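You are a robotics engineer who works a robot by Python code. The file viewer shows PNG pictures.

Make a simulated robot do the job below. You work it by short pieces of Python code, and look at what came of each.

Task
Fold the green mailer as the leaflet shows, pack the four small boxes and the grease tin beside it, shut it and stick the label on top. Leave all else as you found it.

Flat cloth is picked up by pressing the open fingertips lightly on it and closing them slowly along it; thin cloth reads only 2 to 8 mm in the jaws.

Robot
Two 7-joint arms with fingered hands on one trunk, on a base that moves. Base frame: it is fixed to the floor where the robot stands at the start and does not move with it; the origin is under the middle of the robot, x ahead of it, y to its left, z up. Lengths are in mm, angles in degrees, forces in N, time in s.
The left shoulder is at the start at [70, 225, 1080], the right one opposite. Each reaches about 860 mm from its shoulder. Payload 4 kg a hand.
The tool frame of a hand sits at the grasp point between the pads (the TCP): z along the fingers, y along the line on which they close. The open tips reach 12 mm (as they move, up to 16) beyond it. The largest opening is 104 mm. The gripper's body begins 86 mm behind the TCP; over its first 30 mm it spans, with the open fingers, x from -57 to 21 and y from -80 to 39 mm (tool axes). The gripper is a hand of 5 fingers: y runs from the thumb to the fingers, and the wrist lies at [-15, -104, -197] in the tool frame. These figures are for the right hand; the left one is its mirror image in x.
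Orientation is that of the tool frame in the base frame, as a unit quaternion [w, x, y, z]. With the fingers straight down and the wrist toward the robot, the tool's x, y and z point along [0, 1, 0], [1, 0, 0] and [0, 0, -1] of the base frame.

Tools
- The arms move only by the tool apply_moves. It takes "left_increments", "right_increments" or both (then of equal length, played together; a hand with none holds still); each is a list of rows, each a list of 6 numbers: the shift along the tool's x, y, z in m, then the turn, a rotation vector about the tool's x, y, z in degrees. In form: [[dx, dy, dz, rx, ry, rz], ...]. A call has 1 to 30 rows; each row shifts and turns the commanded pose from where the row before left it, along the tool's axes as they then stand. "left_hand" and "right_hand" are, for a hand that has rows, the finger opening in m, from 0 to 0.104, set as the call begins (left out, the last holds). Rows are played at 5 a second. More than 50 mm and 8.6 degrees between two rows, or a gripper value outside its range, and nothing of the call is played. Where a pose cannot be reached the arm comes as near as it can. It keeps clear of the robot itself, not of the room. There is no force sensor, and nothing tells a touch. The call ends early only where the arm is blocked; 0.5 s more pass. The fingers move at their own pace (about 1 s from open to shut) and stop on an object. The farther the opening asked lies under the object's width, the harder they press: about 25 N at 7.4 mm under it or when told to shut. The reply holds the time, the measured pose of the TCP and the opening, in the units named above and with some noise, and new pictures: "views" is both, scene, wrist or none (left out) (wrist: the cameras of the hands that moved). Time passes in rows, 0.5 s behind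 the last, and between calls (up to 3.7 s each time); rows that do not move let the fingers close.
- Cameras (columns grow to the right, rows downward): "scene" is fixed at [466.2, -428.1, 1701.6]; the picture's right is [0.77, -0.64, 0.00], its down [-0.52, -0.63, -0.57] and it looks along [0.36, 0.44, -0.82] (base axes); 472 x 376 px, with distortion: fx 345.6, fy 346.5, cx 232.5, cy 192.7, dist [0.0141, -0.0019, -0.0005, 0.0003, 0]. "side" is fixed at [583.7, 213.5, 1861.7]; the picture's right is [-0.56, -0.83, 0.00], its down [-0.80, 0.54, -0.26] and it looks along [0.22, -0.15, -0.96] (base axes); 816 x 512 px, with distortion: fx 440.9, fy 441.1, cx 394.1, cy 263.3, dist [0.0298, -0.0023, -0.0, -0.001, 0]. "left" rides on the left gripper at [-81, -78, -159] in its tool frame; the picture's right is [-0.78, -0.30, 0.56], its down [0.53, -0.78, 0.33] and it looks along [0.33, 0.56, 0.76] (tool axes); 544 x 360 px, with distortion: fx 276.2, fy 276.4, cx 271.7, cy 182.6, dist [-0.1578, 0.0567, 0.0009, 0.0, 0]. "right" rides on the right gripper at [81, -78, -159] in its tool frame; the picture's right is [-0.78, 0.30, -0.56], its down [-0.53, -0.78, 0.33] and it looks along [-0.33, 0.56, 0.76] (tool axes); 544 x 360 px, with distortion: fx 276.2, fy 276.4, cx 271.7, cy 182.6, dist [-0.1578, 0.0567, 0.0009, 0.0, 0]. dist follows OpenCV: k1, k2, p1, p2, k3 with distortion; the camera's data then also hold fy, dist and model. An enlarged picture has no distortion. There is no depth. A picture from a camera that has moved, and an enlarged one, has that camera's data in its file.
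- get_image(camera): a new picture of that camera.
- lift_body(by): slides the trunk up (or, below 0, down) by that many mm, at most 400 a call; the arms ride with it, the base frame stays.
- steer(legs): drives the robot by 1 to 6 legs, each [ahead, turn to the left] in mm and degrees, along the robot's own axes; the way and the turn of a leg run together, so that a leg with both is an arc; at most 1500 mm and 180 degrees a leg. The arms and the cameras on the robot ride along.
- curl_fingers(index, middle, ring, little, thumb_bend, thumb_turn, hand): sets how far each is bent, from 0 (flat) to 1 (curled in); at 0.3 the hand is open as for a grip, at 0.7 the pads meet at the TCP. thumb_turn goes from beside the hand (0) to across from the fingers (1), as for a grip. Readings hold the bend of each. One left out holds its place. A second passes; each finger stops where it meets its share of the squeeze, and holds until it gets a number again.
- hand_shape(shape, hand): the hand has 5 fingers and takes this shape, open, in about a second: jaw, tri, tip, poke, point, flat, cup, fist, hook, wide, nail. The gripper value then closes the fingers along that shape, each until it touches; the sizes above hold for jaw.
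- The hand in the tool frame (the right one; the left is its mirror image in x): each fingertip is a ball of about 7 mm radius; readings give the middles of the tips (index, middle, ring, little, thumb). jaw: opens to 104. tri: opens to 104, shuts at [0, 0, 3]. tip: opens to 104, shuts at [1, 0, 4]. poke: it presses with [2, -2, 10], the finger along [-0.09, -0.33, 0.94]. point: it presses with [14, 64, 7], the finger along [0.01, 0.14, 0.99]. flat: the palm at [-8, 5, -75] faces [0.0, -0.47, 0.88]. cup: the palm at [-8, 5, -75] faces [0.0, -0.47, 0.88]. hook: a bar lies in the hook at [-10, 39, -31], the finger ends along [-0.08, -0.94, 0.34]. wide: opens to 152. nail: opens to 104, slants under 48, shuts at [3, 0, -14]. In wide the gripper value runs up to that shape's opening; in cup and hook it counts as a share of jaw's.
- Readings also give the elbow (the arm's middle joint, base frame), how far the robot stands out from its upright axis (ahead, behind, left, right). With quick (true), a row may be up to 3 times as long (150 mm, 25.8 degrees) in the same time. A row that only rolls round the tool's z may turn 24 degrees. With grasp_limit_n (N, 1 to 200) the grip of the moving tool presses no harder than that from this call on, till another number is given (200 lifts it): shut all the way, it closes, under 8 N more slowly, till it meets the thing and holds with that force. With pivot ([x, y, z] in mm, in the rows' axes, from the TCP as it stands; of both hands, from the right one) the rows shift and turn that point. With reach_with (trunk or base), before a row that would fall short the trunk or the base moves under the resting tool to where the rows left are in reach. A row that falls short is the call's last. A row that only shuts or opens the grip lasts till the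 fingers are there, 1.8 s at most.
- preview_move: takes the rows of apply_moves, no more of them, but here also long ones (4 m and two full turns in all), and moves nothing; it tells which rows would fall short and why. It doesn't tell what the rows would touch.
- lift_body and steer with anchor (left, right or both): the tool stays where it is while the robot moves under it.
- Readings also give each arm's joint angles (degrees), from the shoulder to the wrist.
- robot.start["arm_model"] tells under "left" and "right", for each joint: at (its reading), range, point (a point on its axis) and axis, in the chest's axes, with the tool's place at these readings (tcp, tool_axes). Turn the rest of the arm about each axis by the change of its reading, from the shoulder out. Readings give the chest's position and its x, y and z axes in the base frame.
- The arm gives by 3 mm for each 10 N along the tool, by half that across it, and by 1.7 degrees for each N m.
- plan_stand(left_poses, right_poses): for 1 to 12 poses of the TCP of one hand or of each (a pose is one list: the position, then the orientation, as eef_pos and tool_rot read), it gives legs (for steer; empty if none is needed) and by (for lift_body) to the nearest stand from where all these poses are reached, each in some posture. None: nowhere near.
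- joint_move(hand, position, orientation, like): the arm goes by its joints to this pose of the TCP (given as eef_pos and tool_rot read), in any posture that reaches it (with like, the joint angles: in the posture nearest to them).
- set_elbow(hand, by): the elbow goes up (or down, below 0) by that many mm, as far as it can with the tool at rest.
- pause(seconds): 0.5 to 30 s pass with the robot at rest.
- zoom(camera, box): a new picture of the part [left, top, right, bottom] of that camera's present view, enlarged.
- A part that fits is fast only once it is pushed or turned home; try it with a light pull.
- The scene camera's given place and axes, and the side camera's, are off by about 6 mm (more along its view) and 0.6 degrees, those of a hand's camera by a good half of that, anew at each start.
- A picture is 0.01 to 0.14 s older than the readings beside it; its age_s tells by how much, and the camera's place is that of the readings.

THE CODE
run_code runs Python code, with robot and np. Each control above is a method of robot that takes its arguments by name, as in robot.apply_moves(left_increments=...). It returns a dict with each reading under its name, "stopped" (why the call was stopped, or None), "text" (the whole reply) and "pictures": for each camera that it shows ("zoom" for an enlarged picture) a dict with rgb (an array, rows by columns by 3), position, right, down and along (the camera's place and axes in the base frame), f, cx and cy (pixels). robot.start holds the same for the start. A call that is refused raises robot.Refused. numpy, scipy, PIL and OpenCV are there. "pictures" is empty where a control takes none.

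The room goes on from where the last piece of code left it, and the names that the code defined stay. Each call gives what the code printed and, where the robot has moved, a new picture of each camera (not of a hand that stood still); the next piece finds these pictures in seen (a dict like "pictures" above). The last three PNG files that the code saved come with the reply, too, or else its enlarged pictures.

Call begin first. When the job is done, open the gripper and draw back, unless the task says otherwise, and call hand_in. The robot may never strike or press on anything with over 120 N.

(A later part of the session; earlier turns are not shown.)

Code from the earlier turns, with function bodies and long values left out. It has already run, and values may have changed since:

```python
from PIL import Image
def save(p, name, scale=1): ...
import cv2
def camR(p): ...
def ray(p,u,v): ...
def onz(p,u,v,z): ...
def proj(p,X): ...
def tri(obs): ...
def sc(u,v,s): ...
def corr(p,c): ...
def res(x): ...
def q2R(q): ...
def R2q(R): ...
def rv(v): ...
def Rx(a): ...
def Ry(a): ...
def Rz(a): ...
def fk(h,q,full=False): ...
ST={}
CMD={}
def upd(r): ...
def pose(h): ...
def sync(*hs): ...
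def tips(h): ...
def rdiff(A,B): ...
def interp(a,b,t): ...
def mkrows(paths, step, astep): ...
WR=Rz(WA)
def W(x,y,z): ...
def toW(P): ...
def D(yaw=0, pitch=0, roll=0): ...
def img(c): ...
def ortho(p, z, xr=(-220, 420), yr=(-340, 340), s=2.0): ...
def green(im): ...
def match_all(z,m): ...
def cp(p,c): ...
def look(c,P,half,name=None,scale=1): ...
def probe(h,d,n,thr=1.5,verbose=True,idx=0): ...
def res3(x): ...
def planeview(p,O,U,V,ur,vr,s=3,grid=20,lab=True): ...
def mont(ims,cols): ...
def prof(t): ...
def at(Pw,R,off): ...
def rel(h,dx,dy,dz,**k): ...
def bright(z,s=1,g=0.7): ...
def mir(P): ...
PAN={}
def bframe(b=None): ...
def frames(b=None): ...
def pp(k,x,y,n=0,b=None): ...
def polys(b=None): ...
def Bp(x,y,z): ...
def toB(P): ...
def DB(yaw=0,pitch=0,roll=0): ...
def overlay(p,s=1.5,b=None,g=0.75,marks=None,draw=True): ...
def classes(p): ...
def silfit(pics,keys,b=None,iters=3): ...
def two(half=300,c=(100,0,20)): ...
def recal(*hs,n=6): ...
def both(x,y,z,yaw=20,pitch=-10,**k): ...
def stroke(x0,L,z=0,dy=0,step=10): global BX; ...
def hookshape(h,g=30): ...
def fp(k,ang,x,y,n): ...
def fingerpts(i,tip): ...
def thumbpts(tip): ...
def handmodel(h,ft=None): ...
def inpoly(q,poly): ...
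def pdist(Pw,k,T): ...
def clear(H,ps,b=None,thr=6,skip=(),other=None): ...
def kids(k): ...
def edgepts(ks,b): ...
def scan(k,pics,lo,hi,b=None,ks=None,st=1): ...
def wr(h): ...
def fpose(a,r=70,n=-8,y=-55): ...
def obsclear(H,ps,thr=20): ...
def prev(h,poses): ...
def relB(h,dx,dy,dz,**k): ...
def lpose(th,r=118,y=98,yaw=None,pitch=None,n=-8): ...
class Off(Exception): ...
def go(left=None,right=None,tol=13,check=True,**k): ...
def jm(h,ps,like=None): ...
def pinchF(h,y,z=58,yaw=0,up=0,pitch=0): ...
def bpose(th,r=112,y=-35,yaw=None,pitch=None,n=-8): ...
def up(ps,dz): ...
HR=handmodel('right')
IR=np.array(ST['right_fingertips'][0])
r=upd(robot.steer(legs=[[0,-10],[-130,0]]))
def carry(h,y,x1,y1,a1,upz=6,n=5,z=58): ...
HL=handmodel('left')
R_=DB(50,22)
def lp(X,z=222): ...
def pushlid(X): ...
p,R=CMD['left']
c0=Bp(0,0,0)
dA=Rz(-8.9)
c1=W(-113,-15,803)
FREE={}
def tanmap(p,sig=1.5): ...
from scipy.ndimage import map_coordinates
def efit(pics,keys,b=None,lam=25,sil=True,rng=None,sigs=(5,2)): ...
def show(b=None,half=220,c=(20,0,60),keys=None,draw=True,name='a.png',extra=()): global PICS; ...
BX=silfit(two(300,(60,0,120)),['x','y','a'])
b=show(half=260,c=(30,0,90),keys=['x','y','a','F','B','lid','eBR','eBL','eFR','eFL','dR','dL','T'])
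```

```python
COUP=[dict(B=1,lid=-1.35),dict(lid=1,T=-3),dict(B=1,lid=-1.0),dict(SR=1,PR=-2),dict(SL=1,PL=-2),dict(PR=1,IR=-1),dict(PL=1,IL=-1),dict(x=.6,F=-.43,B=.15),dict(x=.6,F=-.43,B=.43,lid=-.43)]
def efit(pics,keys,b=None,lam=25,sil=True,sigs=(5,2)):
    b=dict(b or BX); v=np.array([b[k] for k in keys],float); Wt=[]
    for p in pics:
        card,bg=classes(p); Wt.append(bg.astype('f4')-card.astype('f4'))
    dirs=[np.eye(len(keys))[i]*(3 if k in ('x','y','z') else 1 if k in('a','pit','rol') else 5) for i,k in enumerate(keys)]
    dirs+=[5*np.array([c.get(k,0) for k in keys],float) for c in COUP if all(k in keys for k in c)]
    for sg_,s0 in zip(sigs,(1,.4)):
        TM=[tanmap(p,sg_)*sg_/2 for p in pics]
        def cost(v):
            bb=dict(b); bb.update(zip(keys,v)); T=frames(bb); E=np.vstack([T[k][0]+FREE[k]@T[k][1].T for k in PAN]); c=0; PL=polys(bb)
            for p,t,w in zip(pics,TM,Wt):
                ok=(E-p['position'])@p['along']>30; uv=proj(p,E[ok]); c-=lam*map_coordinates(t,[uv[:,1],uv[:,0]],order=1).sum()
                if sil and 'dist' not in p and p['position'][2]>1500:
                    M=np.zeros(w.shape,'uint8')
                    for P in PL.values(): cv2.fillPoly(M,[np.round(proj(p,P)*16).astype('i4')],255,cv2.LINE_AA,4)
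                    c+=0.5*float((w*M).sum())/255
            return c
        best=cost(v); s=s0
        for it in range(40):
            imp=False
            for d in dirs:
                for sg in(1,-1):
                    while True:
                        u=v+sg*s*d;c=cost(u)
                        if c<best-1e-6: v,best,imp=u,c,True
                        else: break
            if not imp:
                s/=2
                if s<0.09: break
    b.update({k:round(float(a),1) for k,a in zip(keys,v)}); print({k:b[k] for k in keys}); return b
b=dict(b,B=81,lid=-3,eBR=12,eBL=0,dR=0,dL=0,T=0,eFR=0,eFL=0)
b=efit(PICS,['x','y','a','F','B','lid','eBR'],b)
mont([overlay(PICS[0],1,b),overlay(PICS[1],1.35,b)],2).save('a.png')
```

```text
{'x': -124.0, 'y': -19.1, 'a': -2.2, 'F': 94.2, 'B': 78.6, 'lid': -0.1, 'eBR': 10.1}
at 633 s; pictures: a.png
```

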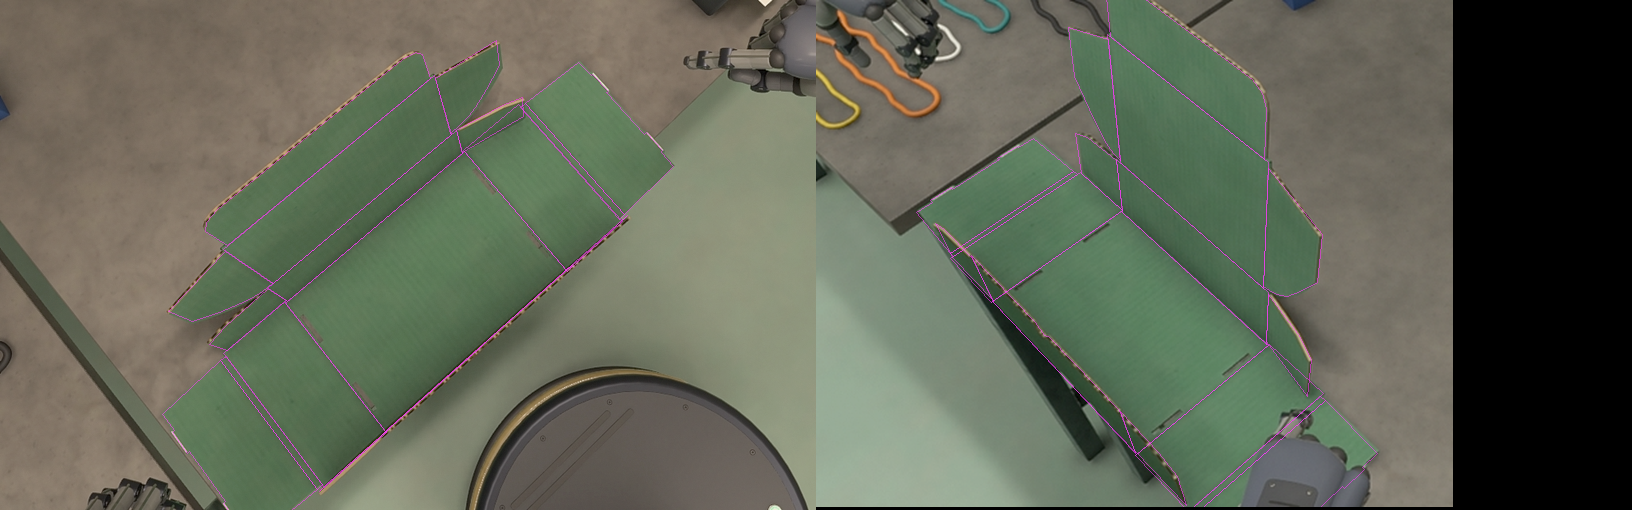

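```python
BX=b
upd(robot.curl_fingers(index=0.15,hand='right')); upd(robot.pause(seconds=1)); HR=handmodel('right'); IR=np.array(ST['right_fingertips'][0]); print(IR)
go(lg=104,hold=4,quiet=True); HL=handmodel('left')
TIP={'right':IR}
def epose(k,psi,yaw,pitch,r=58,hh=45,n=-8):
    s=1 if k[-1]=='L' else -1; h='left' if s>0 else 'right'; bb=dict(BX,**{k:psi}); x=(-1 if k[1]=='F' else 1)*(84+hh)
    return at(pp(k,x,s*(124+r),n,bb),DB(-s*yaw,pitch),TIP[h]),bb
pl=(Bp(5,45,4),DB(-88)); print(clear(HL,pl,skip=['base'],thr=15))
yF=lambda p:np.interp(p,[0,110],[45,85]); yB=lambda p:np.interp(p,[0,40,125],[100,90,62])
for p in(0,30,60,90,110,125,135):
    ps,bb=epose('eFR',p,yF(p),0); print('F',p,clear(HR,ps,bb,other=(HL,pl)),obsclear(HR,ps))
for p in(0,30,60,90,110,125,135):
    ps,bb=epose('eBR',p,yB(p),0); bb['eFR']=90; print('B',p,clear(HR,ps,bb,other=(HL,pl)),obsclear(HR,ps))
print(prev('left',[pl])[:100]); print(prev('right',[epose('eFR',p,yF(p),0)[0] for p in(0,60,125)]+[epose('eBR',p,yB(p),0)[0] for p in(0,60,125)])[:250])
Image.new('RGB',(8,8)).save('a.png')
```

```text
[ 9.3 78.5 -7.9]
mid3/table:-6 idx3/table:-5 ring3/table:-3 th3/table:-2 mid2/table:9 idx2/table:12
F 0 idx3/eFR:-0 idx2/eFR:2 
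F 30 idx3/eFR:-0 idx2/eFR:2 
F 60 idx3/eFR:-0 idx2/eFR:2 
F 90 idx3/eFR:-0 idx2/eFR:1 
F 110 idx3/eFR:-0 idx2/eFR:1 
F 125 idx3/eFR:-0 idx2/eFR:0 
F 135 idx2/eFR:-0 idx3/eFR:-0 
B 0 idx2/eBR:-5 idx3/eBR:-4 
B 30 idx2/eBR:-2 idx3/eBR:-2 
B 60 idx2/eBR:-1 idx3/eBR:-1 
B 90 idx3/eBR:-0 idx2/eBR:1 
B 110 idx3/eBR:-0 idx2/eBR:2 
B 125 idx3/eBR:-0 idx2/eBR:3 
B 135 idx3/eBR:-0 idx2/eBR:4 
every row is in reach
left fingertips at the last pose, as now bent (base frame): [[585.0, 182.0, 80
every row is in reach
right fingertips at the last pose, as now bent (base frame): [[634.0, 101.0, 856.0], [619.0, 15.0, 905.0], [632.0, 6.0, 910.0], [643.0, 1.0, 915.0], [609.0, 60.0, 875.0]]
at 641 s; pictures: scene, right, left, side, a.png
```

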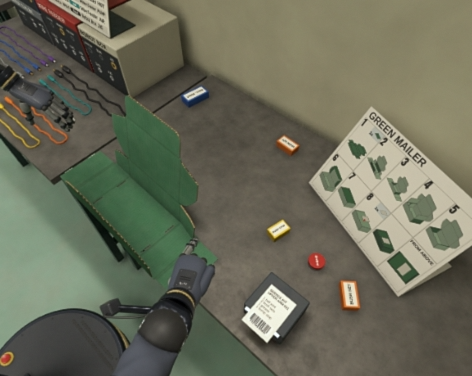

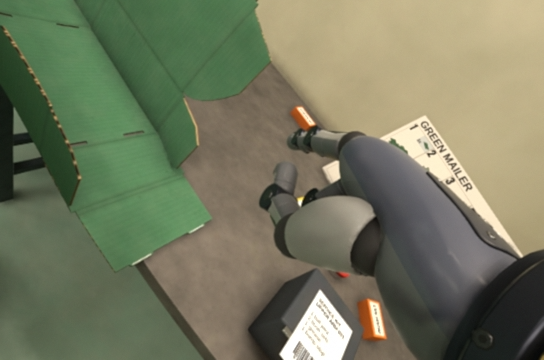

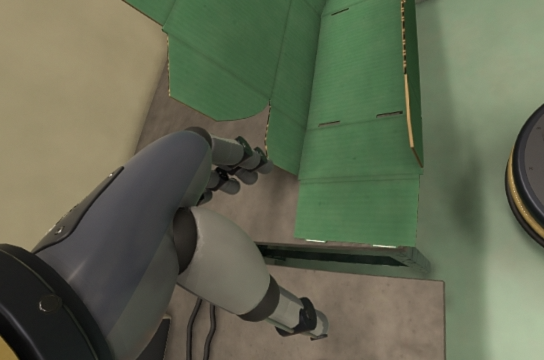

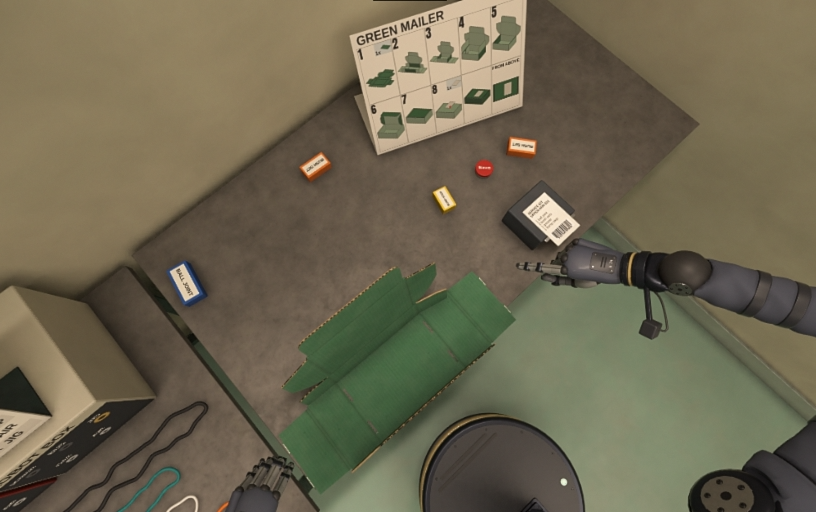

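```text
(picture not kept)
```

```python
go(left=[(Bp(0,200,170),DB(-80)),up(pl,130)],quiet=True); go(left=up(pl,20),quiet=True); go(left=pl,step=6,quiet=True)
R_=DB(80,0)
go(right=[at(Bp(-55,-200,130),R_,IR),at(Bp(-58,-95,110),R_,IR),at(Bp(-60,-95,66),R_,IR)],quiet=True)
go(right=at(Bp(-86,-95,66),R_,IR),step=6,quiet=True); go(right=at(Bp(-60,-95,68),R_,IR),step=10,quiet=True)
go(right=[at(Bp(-60,-110,115),R_,IR),at(Bp(-120,-190,115),DB(45,0),IR)],quiet=True)
BX=efit(two(220,(20,0,60)),['x','y','a','F'],dict(BX,F=88))
go(right=epose('eFR',0,45,0,n=-22,hh=38)[0],step=15,quiet=True)
go(right=[epose('eFR',p,yF(p),0,hh=38)[0] for p in range(0,121,10)],step=12)
pics=two(140,(0,-110,40))
go(right=[epose('eFR',p,yF(p),0,hh=38,n=-10)[0] for p in (100,80,60)]+[at(Bp(-30,-230,70),DB(80,0),IR)],step=12,quiet=True)
b1=efit(pics,['x','y','a','F','eFR'],dict(BX,eFR=118))
b=show(dict(b1,eFR=90),half=150,c=(0,-90,40),keys=['x','y','a','F','eFR'],extra=['right'])
```

```text
{'x': -123.8, 'y': -18.4, 'a': -2.4, 'F': 93.2}
right pos [573.1  10.9 831.2] err [-2.9 -1.2  1.2] rot [ 0.  -0.2  0.1] q [41, 47, -45, 97, 87, -73, -51] gap 34.9
{'x': -103.5, 'y': -9.4, 'a': 6.7, 'F': 129.9, 'eFR': 123.6}
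{'x': -107.2, 'y': -11.2, 'a': 9.2, 'F': 169.7, 'eFR': 93.9}
at 670 s; pictures: scene, right, left, side, a.png
```

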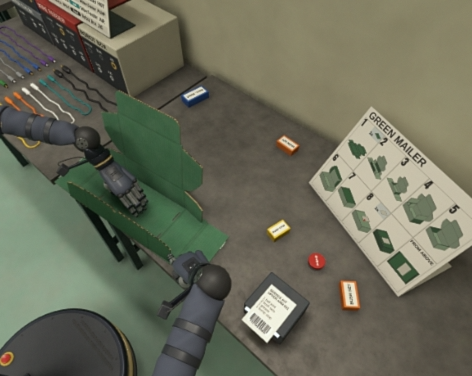

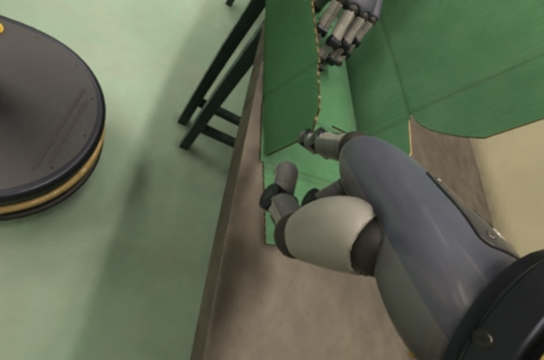

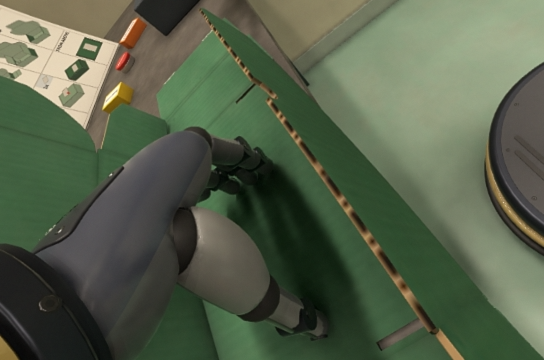

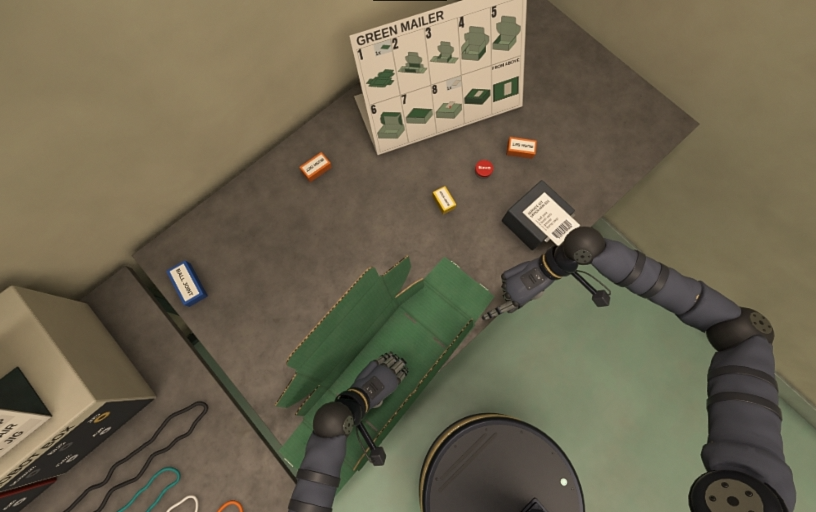

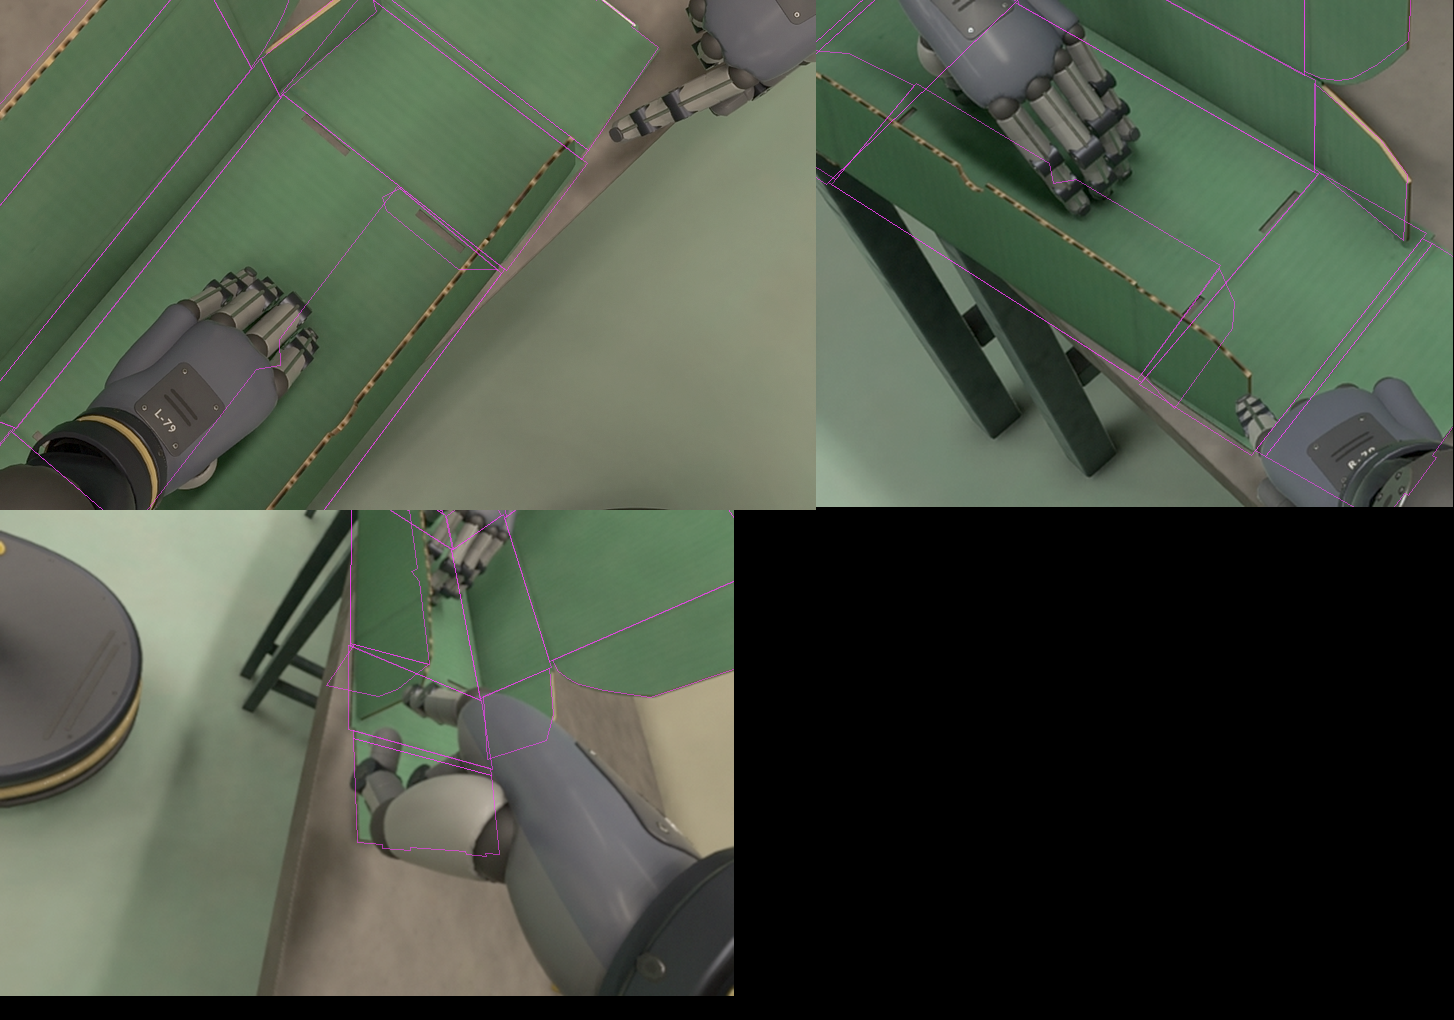

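```python
pics=two(240,(20,0,70)); b=silfit(pics,['x','y','a'],dict(BX,x=-105,y=-10,a=8,F=108,eFR=3))
b=efit(pics+[wr('left')],['x','y','a','F','B','lid','eFR'],b); BX=b
print(toB(tips('left')))
R_=DB(80,0)
go(right=[at(Bp(-40,-220,130),R_,IR),at(Bp(-35,-95,110),R_,IR),at(Bp(-38,-95,62),R_,IR)],quiet=True)
go(right=[at(fp('F',a,-84-66,-95,7.5),R_,IR) for a in (105,95,85,75,62)],step=10,quiet=True)
pics=two(200,(-20,0,40))
go(right=[at(fp('F',a,-84-66,-95,7.5),R_,IR) for a in (85,112)],step=12,quiet=True)
efit(pics,['x','y','a','F'],dict(BX,F=66))
go(right=[at(Bp(-45,-110,115),R_,IR),at(Bp(-60,-240,115),DB(60,0),IR)],quiet=True)
b=show(dict(BX,F=88),half=200,c=(-10,-30,40),keys=['x','y','a','F','eFR'])
```

```text
{'x': -106.0, 'y': -10.0, 'a': 7.25}
{'x': -98.9, 'y': -10.4, 'a': 7.4, 'F': 104.1, 'B': 82.0, 'lid': -1.3, 'eFR': 2.5}
[[-23.2 -19.    8.6]
 [ -7.4 -21.3   7.5]
 [  8.1 -24.3  10.5]
 [ 24.2 -22.5  29.8]
 [ -3.5  97.6   9.2]]
{'x': -98.3, 'y': -9.7, 'a': 7.5, 'F': 76.2}
{'x': -98.9, 'y': -9.1, 'a': 7.4, 'F': 101.8, 'eFR': 2.4}
at 685 s; pictures: scene, right, side, a.png
```

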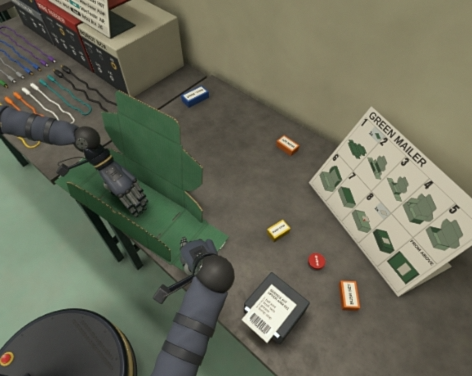

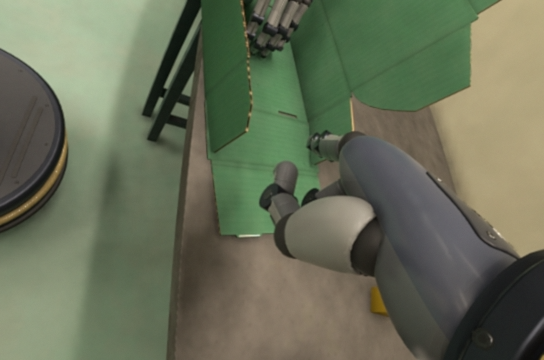

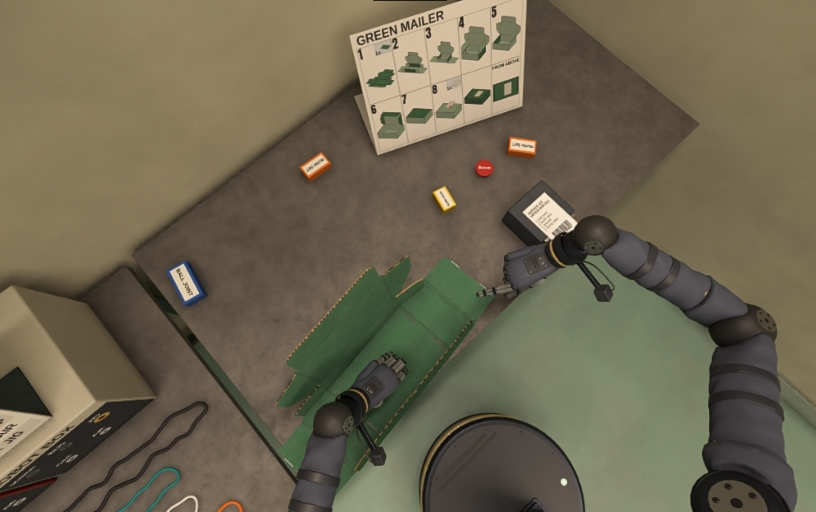

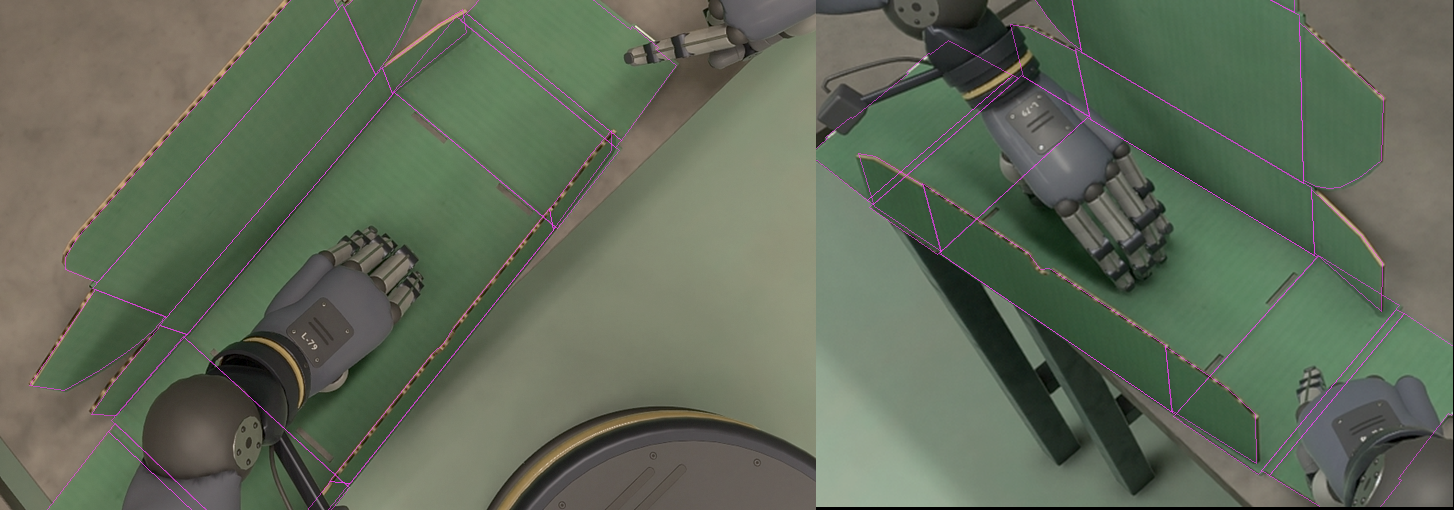

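```python
BX=b
upd(robot.hand_shape(shape='jaw',hand='right')); go(rg=45,hold=5,quiet=True)
def wpinch(a,y=-85,r=60,yaw=5): return (fp('F',a,-84-r,y,-.5),DB(yaw,(90-a)*.7))
go(right=[(Bp(-70,-170,140),DB(20)),up(wpinch(102),65)],quiet=True); go(right=wpinch(102),step=12,quiet=True); go(rg=0,lim=10,hold=6,quiet=True)
def bendF(a0,a1,y=-85):
    go(right=[wpinch(a,y) for a in np.linspace(a0,a1,5)],step=10,quiet=True); pics=two(200,(-20,0,40))
    go(right=[wpinch(a,y) for a in np.linspace(a1,85,3)],step=10,quiet=True); go(rg=50,hold=5,quiet=True)
    efit(pics,['x','y','a','F'],dict(BX,F=a1))
    return show(dict(BX,F=86),half=200,c=(-10,-30,40),keys=['x','y','a','F'])
b=bendF(102,55)
```

```text
{'x': -103.6, 'y': -12.1, 'a': 6.5, 'F': 58.4}
{'x': -103.6, 'y': -12.2, 'a': 6.8, 'F': 87.5}
at 705 s; pictures: scene, right, side, a.png
```

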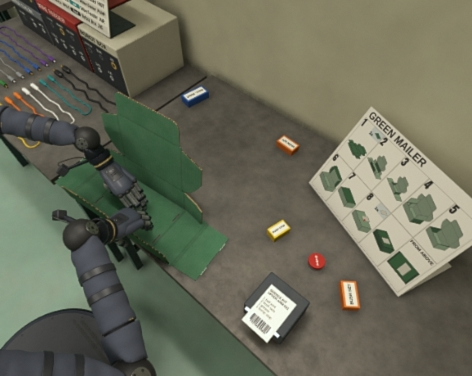

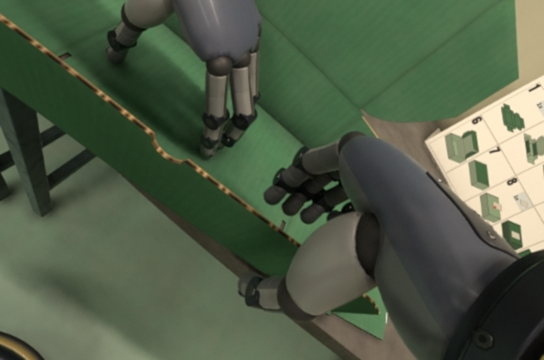

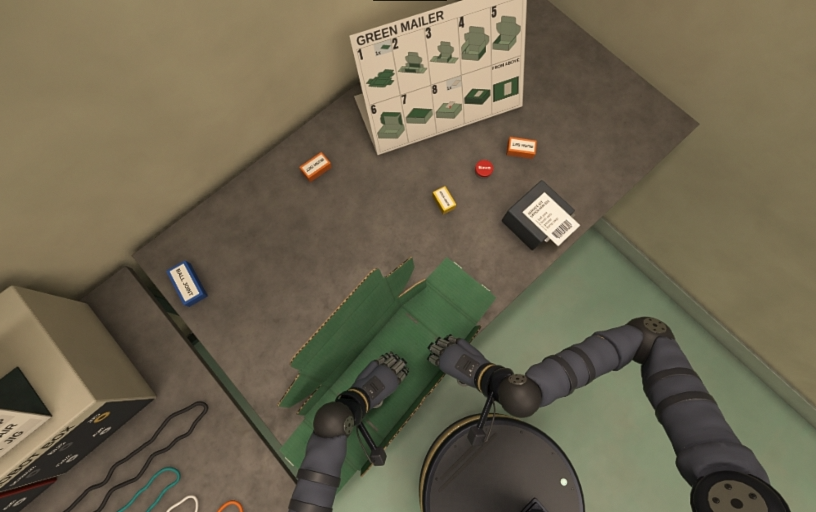

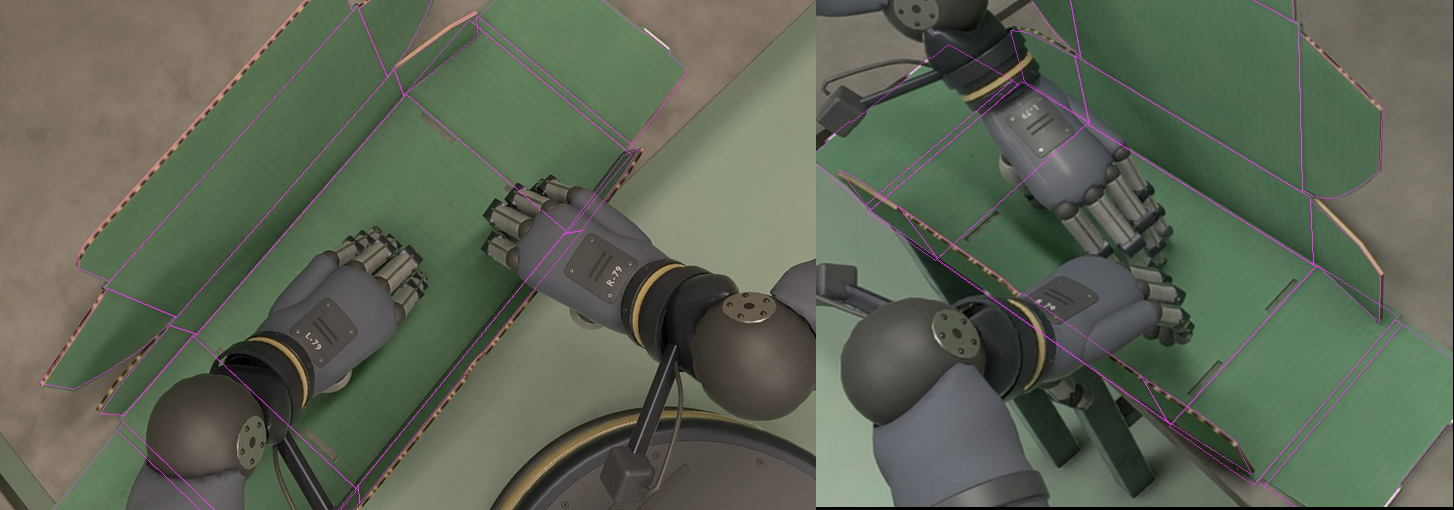

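```python
BX=b; HR=handmodel('right'); HL=handmodel('left')
def epinch(k,psi,r=45,hh=52,lag=0.88):
    s=1 if k[-1]=='L' else -1; bb=dict(BX,**{k:psi})
    return (pp(k,-84-hh,s*(124+r),-.5,bb),DB(-s*(5+psi*lag))),bb
for p in(0,45,90,122): ps,bb=epinch('eFR',p); print(p,clear(HR,ps,bb,other=(HL,pose('left'))))
print(prev('right',[epinch('eFR',p)[0] for p in(0,45,90,122)])[:120])
go(right=up(CMD['right'],15),quiet=True); go(right=epinch('eFR',0)[0],step=15,quiet=True); go(rg=0,lim=10,hold=6,quiet=True)
go(right=[epinch('eFR',p)[0] for p in range(0,121,10)],step=12,astep=6)
pics=two(160,(0,-90,40))
go(right=[epinch('eFR',p)[0] for p in (105,90)],step=12,quiet=True); go(rg=45,hold=5,quiet=True); rel('right',0,0,60,quiet=True)
go(right=(Bp(-30,-270,130),DB(70)),quiet=True)
b1=efit(pics,['x','y','a','F','eFR'],dict(BX,eFR=118))
b=show(dict(b1,eFR=90),half=170,c=(0,-70,40),keys=['x','y','a','F','eFR'])
```

```text
0 
45 
90 
122 lit3/other:mid1:17
every row is in reach
right fingertips at the last pose, as now bent (base frame): [[556.0, 114.0, 852.0], [569.0, 125.0
right pos [583.8  91.  857.4] err [ 1.2 -2.1  0.7] rot [-0.  -0.4  0.1] q [60, 31, -61, 80, 98, -88, -77] gap 0.0
{'x': -106.2, 'y': -9.6, 'a': 6.4, 'F': 88.8, 'eFR': 116.6}
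{'x': -105.6, 'y': -9.6, 'a': 5.9, 'F': 88.3, 'eFR': 69.6}
at 727 s; pictures: scene, right, side, a.png
```

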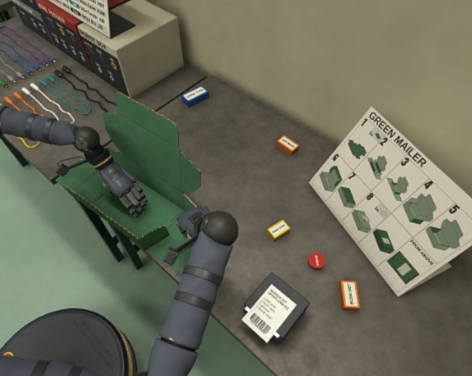

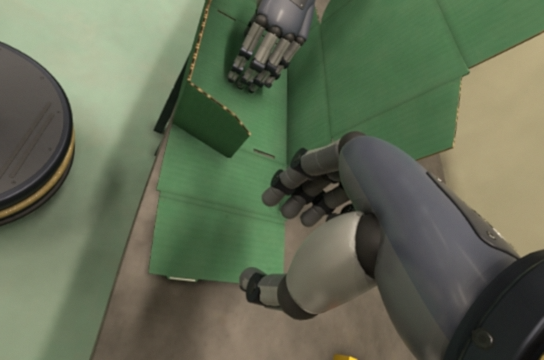

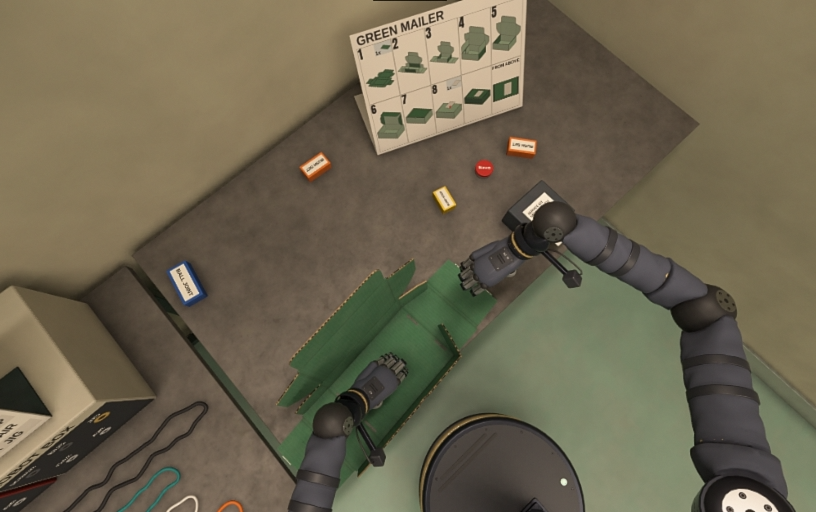

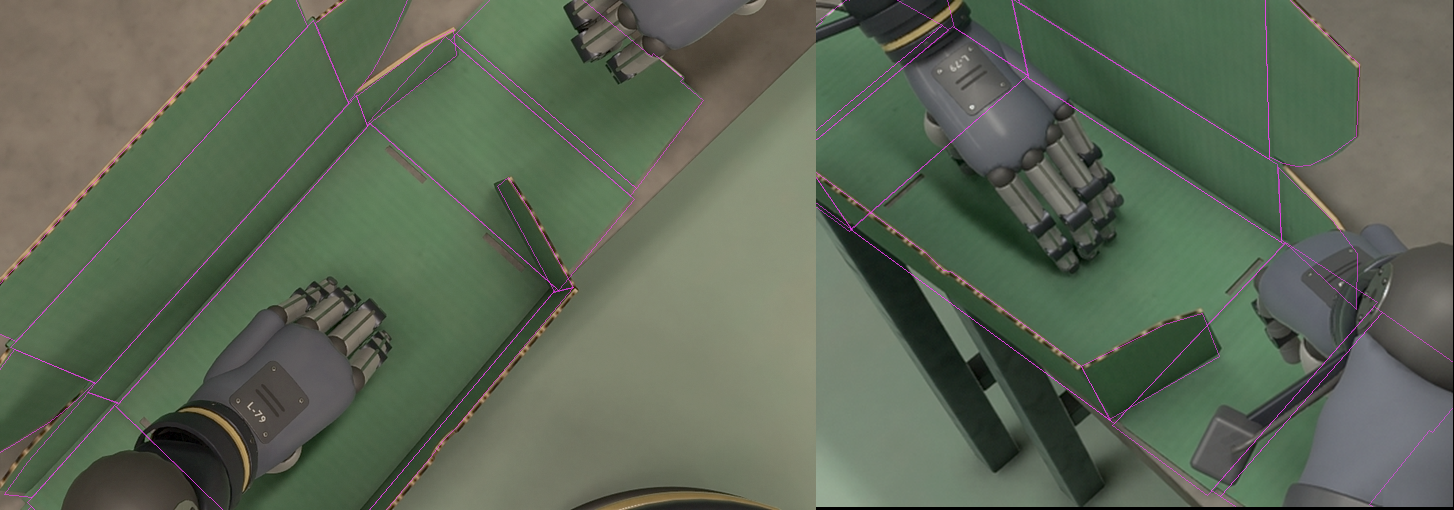

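```python
BX=b
rel('left',0,0,25,quiet=True); pl=(Bp(5,68,4),DB(-88)); go(left=up(pl,25),quiet=True); go(left=pl,step=6,quiet=True)
for p in(70,110,143): ps,bb=epinch('eFR',p,lag=.82); print(p,clear(HR,ps,bb,other=(HL,pose('left'))))
go(right=up(epinch('eFR',70)[0],60),quiet=True); go(right=epinch('eFR',70)[0],step=15,quiet=True); go(rg=0,lim=10,hold=6,quiet=True)
go(right=[epinch('eFR',p,lag=.85)[0] for p in list(range(80,141,10))+[144]],step=12,astep=6)
pics=two(160,(0,-90,40))
go(right=[epinch('eFR',p)[0] for p in (125,110,95)],step=12,quiet=True); go(rg=45,hold=5,quiet=True); rel('right',0,0,60,quiet=True)
go(right=(Bp(-30,-290,130),DB(70)),quiet=True)
b1=efit(pics,['x','y','a','F','eFR'],dict(BX,eFR=138))
b=show(dict(b1,eFR=90),half=170,c=(0,-70,40),keys=['x','y','a','F','eFR'])
```

```text
70 
110 
143 idx2/F:-9 idx3/F:-7 idx1/F:-2 mid2/F:0 mid1/F:1 mid3/F:5
right pos [563.6 103.6 856. ] err [-0.2 -2.8  0.2] rot [-0.2  0.2  0. ] q [62, 27, -64, 76, 100, -95, -88] gap 0.0
{'x': -105.8, 'y': -8.3, 'a': 4.2, 'F': 85.4, 'eFR': 183.4}
{'x': -104.3, 'y': -8.3, 'a': 4.5, 'F': 88.7, 'eFR': 86.5}
at 751 s; pictures: scene, right, left, side, a.png
```

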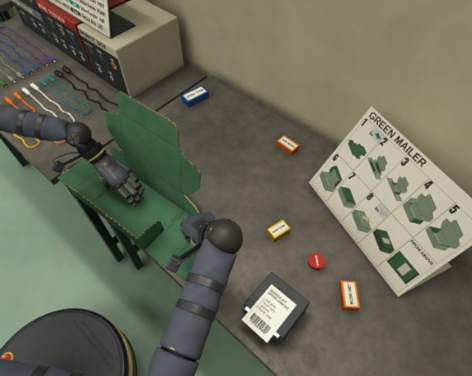

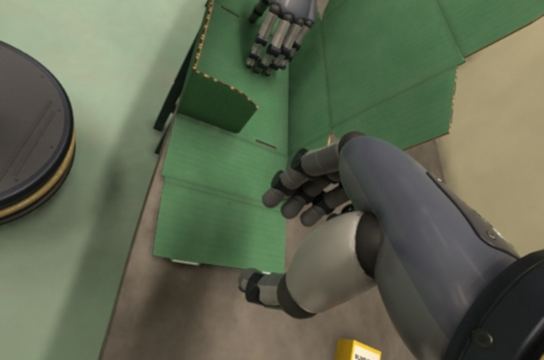

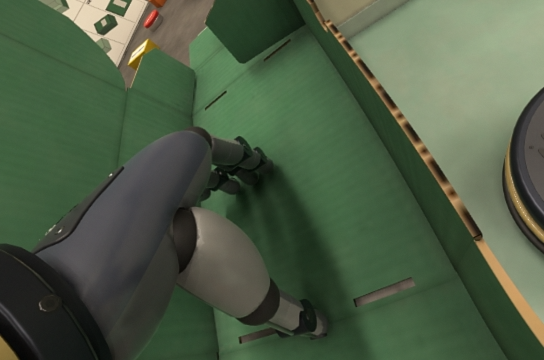

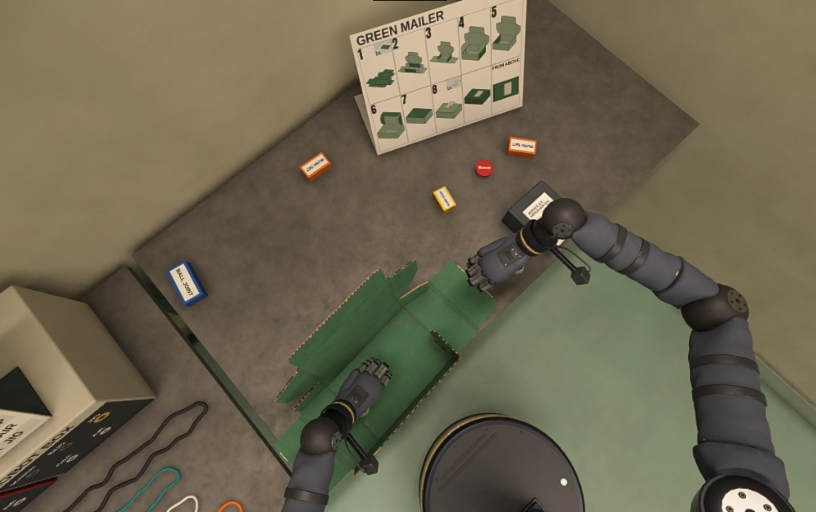

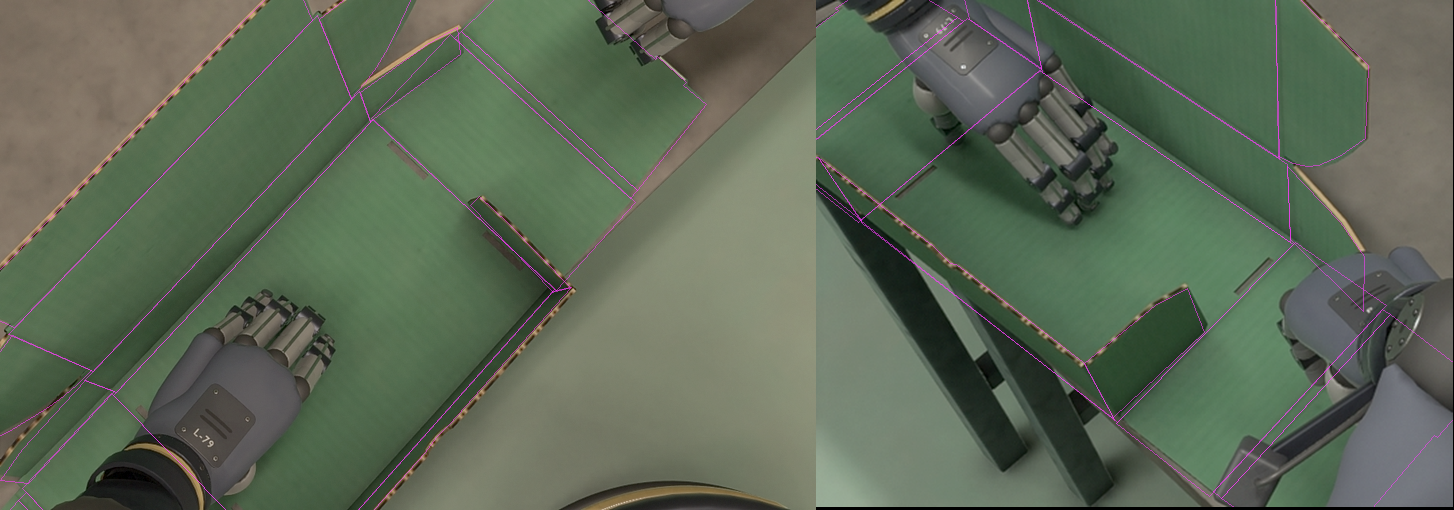

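```python
BX=b
upd(robot.hand_shape(shape='point',hand='right')); upd(robot.pause(seconds=1.5)); upd(robot.curl_fingers(index=0.15,hand='right')); upd(robot.pause(seconds=1)); HR=handmodel('right'); IR=np.array(ST['right_fingertips'][0]); TIP['right']=IR; print(IR)
def bear(k,p,n=-8): return epose(k,p,np.interp(p,[0,40,100,150],[100,92,72,55]),np.interp(p,[0,70,130],[0,0,-18]),r=62,hh=np.interp(p,[0,60,120],[22,24,50]),n=n)
for p in(0,30,60,90,110,125,140,150):
    ps,bb=bear('eBR',p); print(p,clear(HR,ps,bb,other=(HL,pose('left'))),obsclear(HR,ps))
pre=[at(Bp(110,-260,120),DB(95,0),IR),at(Bp(112,-235,35),DB(100,0),IR),bear('eBR',5,n=-22)[0]]
for ps in pre: print(clear(HR,ps),obsclear(HR,ps))
print(prev('right',pre+[bear('eBR',p)[0] for p in(0,60,100,150)])[:250])
Image.new('RGB',(8,8)).save('a.png')
```

```text
[ 7.9 77.6 -6.5]
0 idx1/eBR:-6 idx2/eBR:-6 idx3/eBR:-3 
30 idx2/eBR:-2 idx3/eBR:-2 idx1/eBR:0 
60 idx3/eBR:-0 idx2/eBR:0 idx1/eBR:6 
90 idx3/eBR:-0 idx2/eBR:-0 
110 idx2/eBR:-1 idx3/eBR:-1 
125 idx2/eBR:-2 idx3/eBR:-2 
140 idx2/eBR:-2 idx3/eBR:-2 
150 idx2/eBR:-1 idx3/eBR:-1 
 
 
 
right hand would fall short: row 1, 2, 3, 4 (row 1: the arm is stretched; short by 43.0 mm and 6.0 degrees; another posture of the arm reaches the last pose; with reach_with the robot looks for a place from which the rows are in reach)
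right fingerti
at 759 s; pictures: scene, right, side, a.png
```

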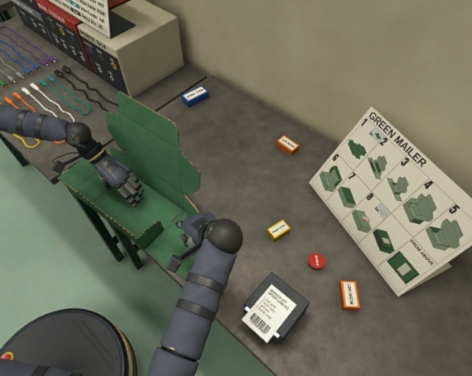

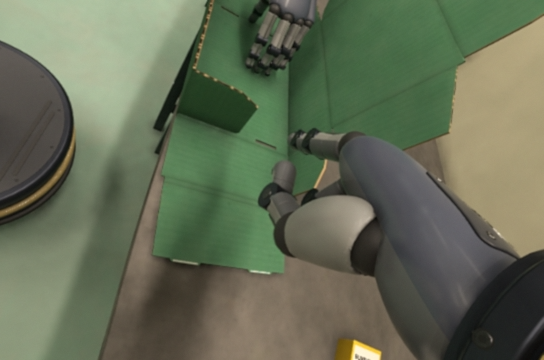

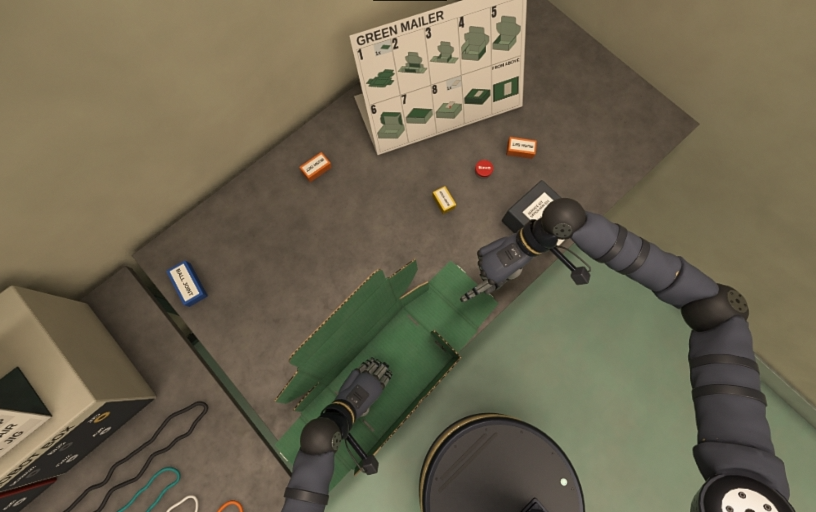

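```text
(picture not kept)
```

```python
relB('right',-20,-30,0,quiet=True); keep=CMD['left']
r=upd(robot.steer(legs=[[70,0]],anchor='left')); sync('right'); print(r['stopped'],toW(ST['chest position']),pose('left')[0]-keep[0])
recal('right',n=4)
BX=efit(two(200,(20,-30,60)),['x','y','a','B','lid'])
pre=[at(Bp(110,-260,120),DB(95,0),IR),at(Bp(112,-235,35),DB(100,0),IR),bear('eBR',5,n=-22)[0]]
go(right=pre,step=20)
go(right=[bear('eBR',p)[0] for p in range(10,81,10)],step=12)
b=show(dict(BX,eBR=72,B=86),half=170,c=(20,-70,40),keys=['x','y','a','B','lid','eBR'],extra=['right'])
print(ST['right_fingertips'][0])
```

```text
None [-578.7   -6.  1168.3] [ 3.  -1.6  5.7]
recal right [ 0.1 -0.1 -0.1  0.   0.   0. ]
{'x': -103.0, 'y': -8.1, 'a': 4.0, 'B': 81.5, 'lid': -0.1}
Traceback (most recent call last):
  File "code79", line 7, in <module>
    go(right=pre,step=20)
    ~~^^^^^^^^^^^^^^^^^^^
  File "code59", line 13, in go
    if 'fall short' in t: raise Off('preview: '+t[:400])
                          ^^^^^^^^^^^^^^^^^^^^^^^^^^^^^^
Off: preview: right hand would fall short: row 2 (row 2: the arm is stretched; short by 8.0 mm and 0.0 degrees; another posture of the arm reaches the last pose; with reach_with the robot looks for a place from which the rows are in reach)
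right fingertips at the last pose, as now bent (base frame): [[740.0, 49.0, 825.0], [790.0, -25.0, 874.0], [805.0, -23.0, 878.0], [816.0, -18.0, 883.0], [750.0, 0.0, 843.0]]
at 769 s; pictures: scene, right, side, 990_zoom.png, 992_zoom.png
```

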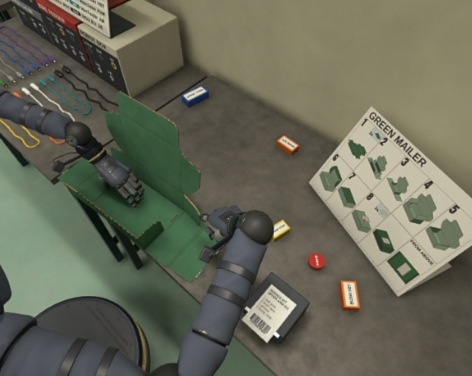

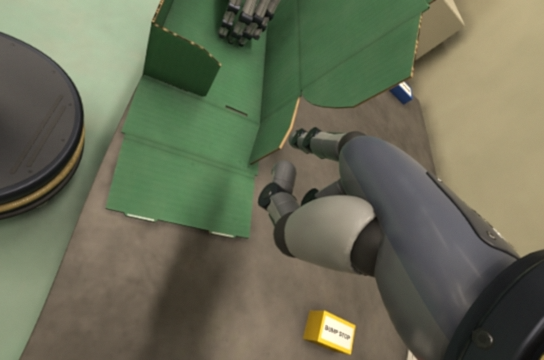

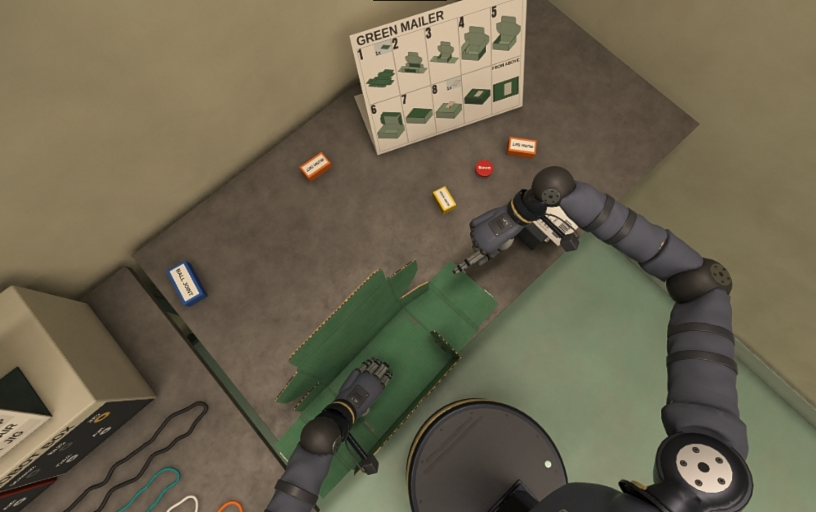

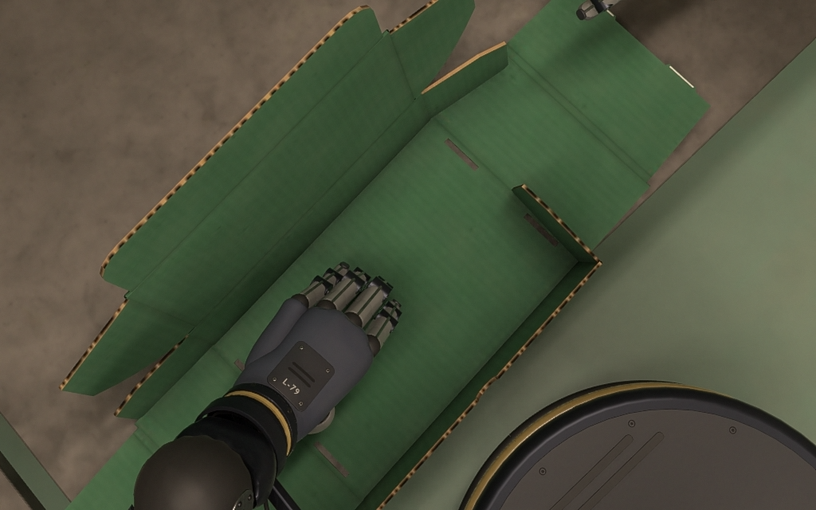

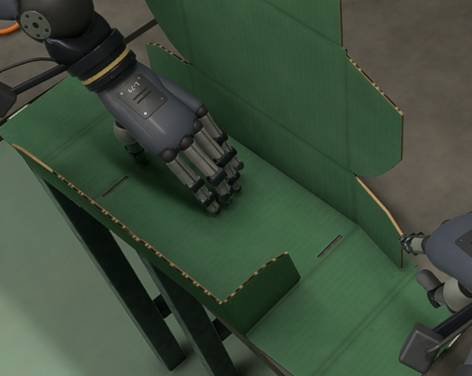

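```python
_=go(left=up(CMD['left'],25),quiet=True,tol=30); sync('left'); recal('left',n=4)
pl=(Bp(5,68,4),DB(-88)); go(left=up(pl,25),quiet=True); go(left=pl,step=6)
def bear(k,p,n=-8): return epose(k,p,np.interp(p,[0,40,100,150],[94,90,72,55]),np.interp(p,[0,70,130],[0,0,-18]),r=62,hh=np.interp(p,[0,60,120],[22,24,50]),n=n)
pre=[at(Bp(105,-250,120),DB(88,0),IR),at(Bp(110,-228,35),DB(90,0),IR),bear('eBR',5,n=-22)[0]]
go(right=pre,step=20)
go(right=[bear('eBR',p)[0] for p in range(10,81,10)],step=12)
b=show(dict(BX,eBR=72,B=86),half=170,c=(20,-70,40),keys=['x','y','a','B','lid','eBR'],extra=['right'])
print(ST['right_fingertips'][0])
```

```text
recal left [ 0.7 -1.5  0.2  0.   0.1 -0.1]
left pos [592.2 274.7 812.7] err [ 0.6 -0.7  5.7] rot [-1.2  0.4 -0.3] q [75, 42, -99, 101, 96, -40, -33] gap 93.4
right pos [771.9 -23.1 815.5] err [ 0.3  2.5 -0.5] rot [ 0.5 -0.1 -0.2] q [63, 30, -58, 45, 99, -86, -92] gap 38.5
right pos [669.4  -2.5 842. ] err [-0.1  0.3  0.3] rot [-0.1 -0.2 -0.1] q [50, 50, -55, 92, 92, -71, -53] gap 35.8
{'x': -103.8, 'y': -8.8, 'a': 4.0, 'B': 86.0, 'lid': 0.3, 'eBR': 81.4}
[9.1, 77.5, -5.2]
at 782 s; pictures: scene, right, side, a.png
```

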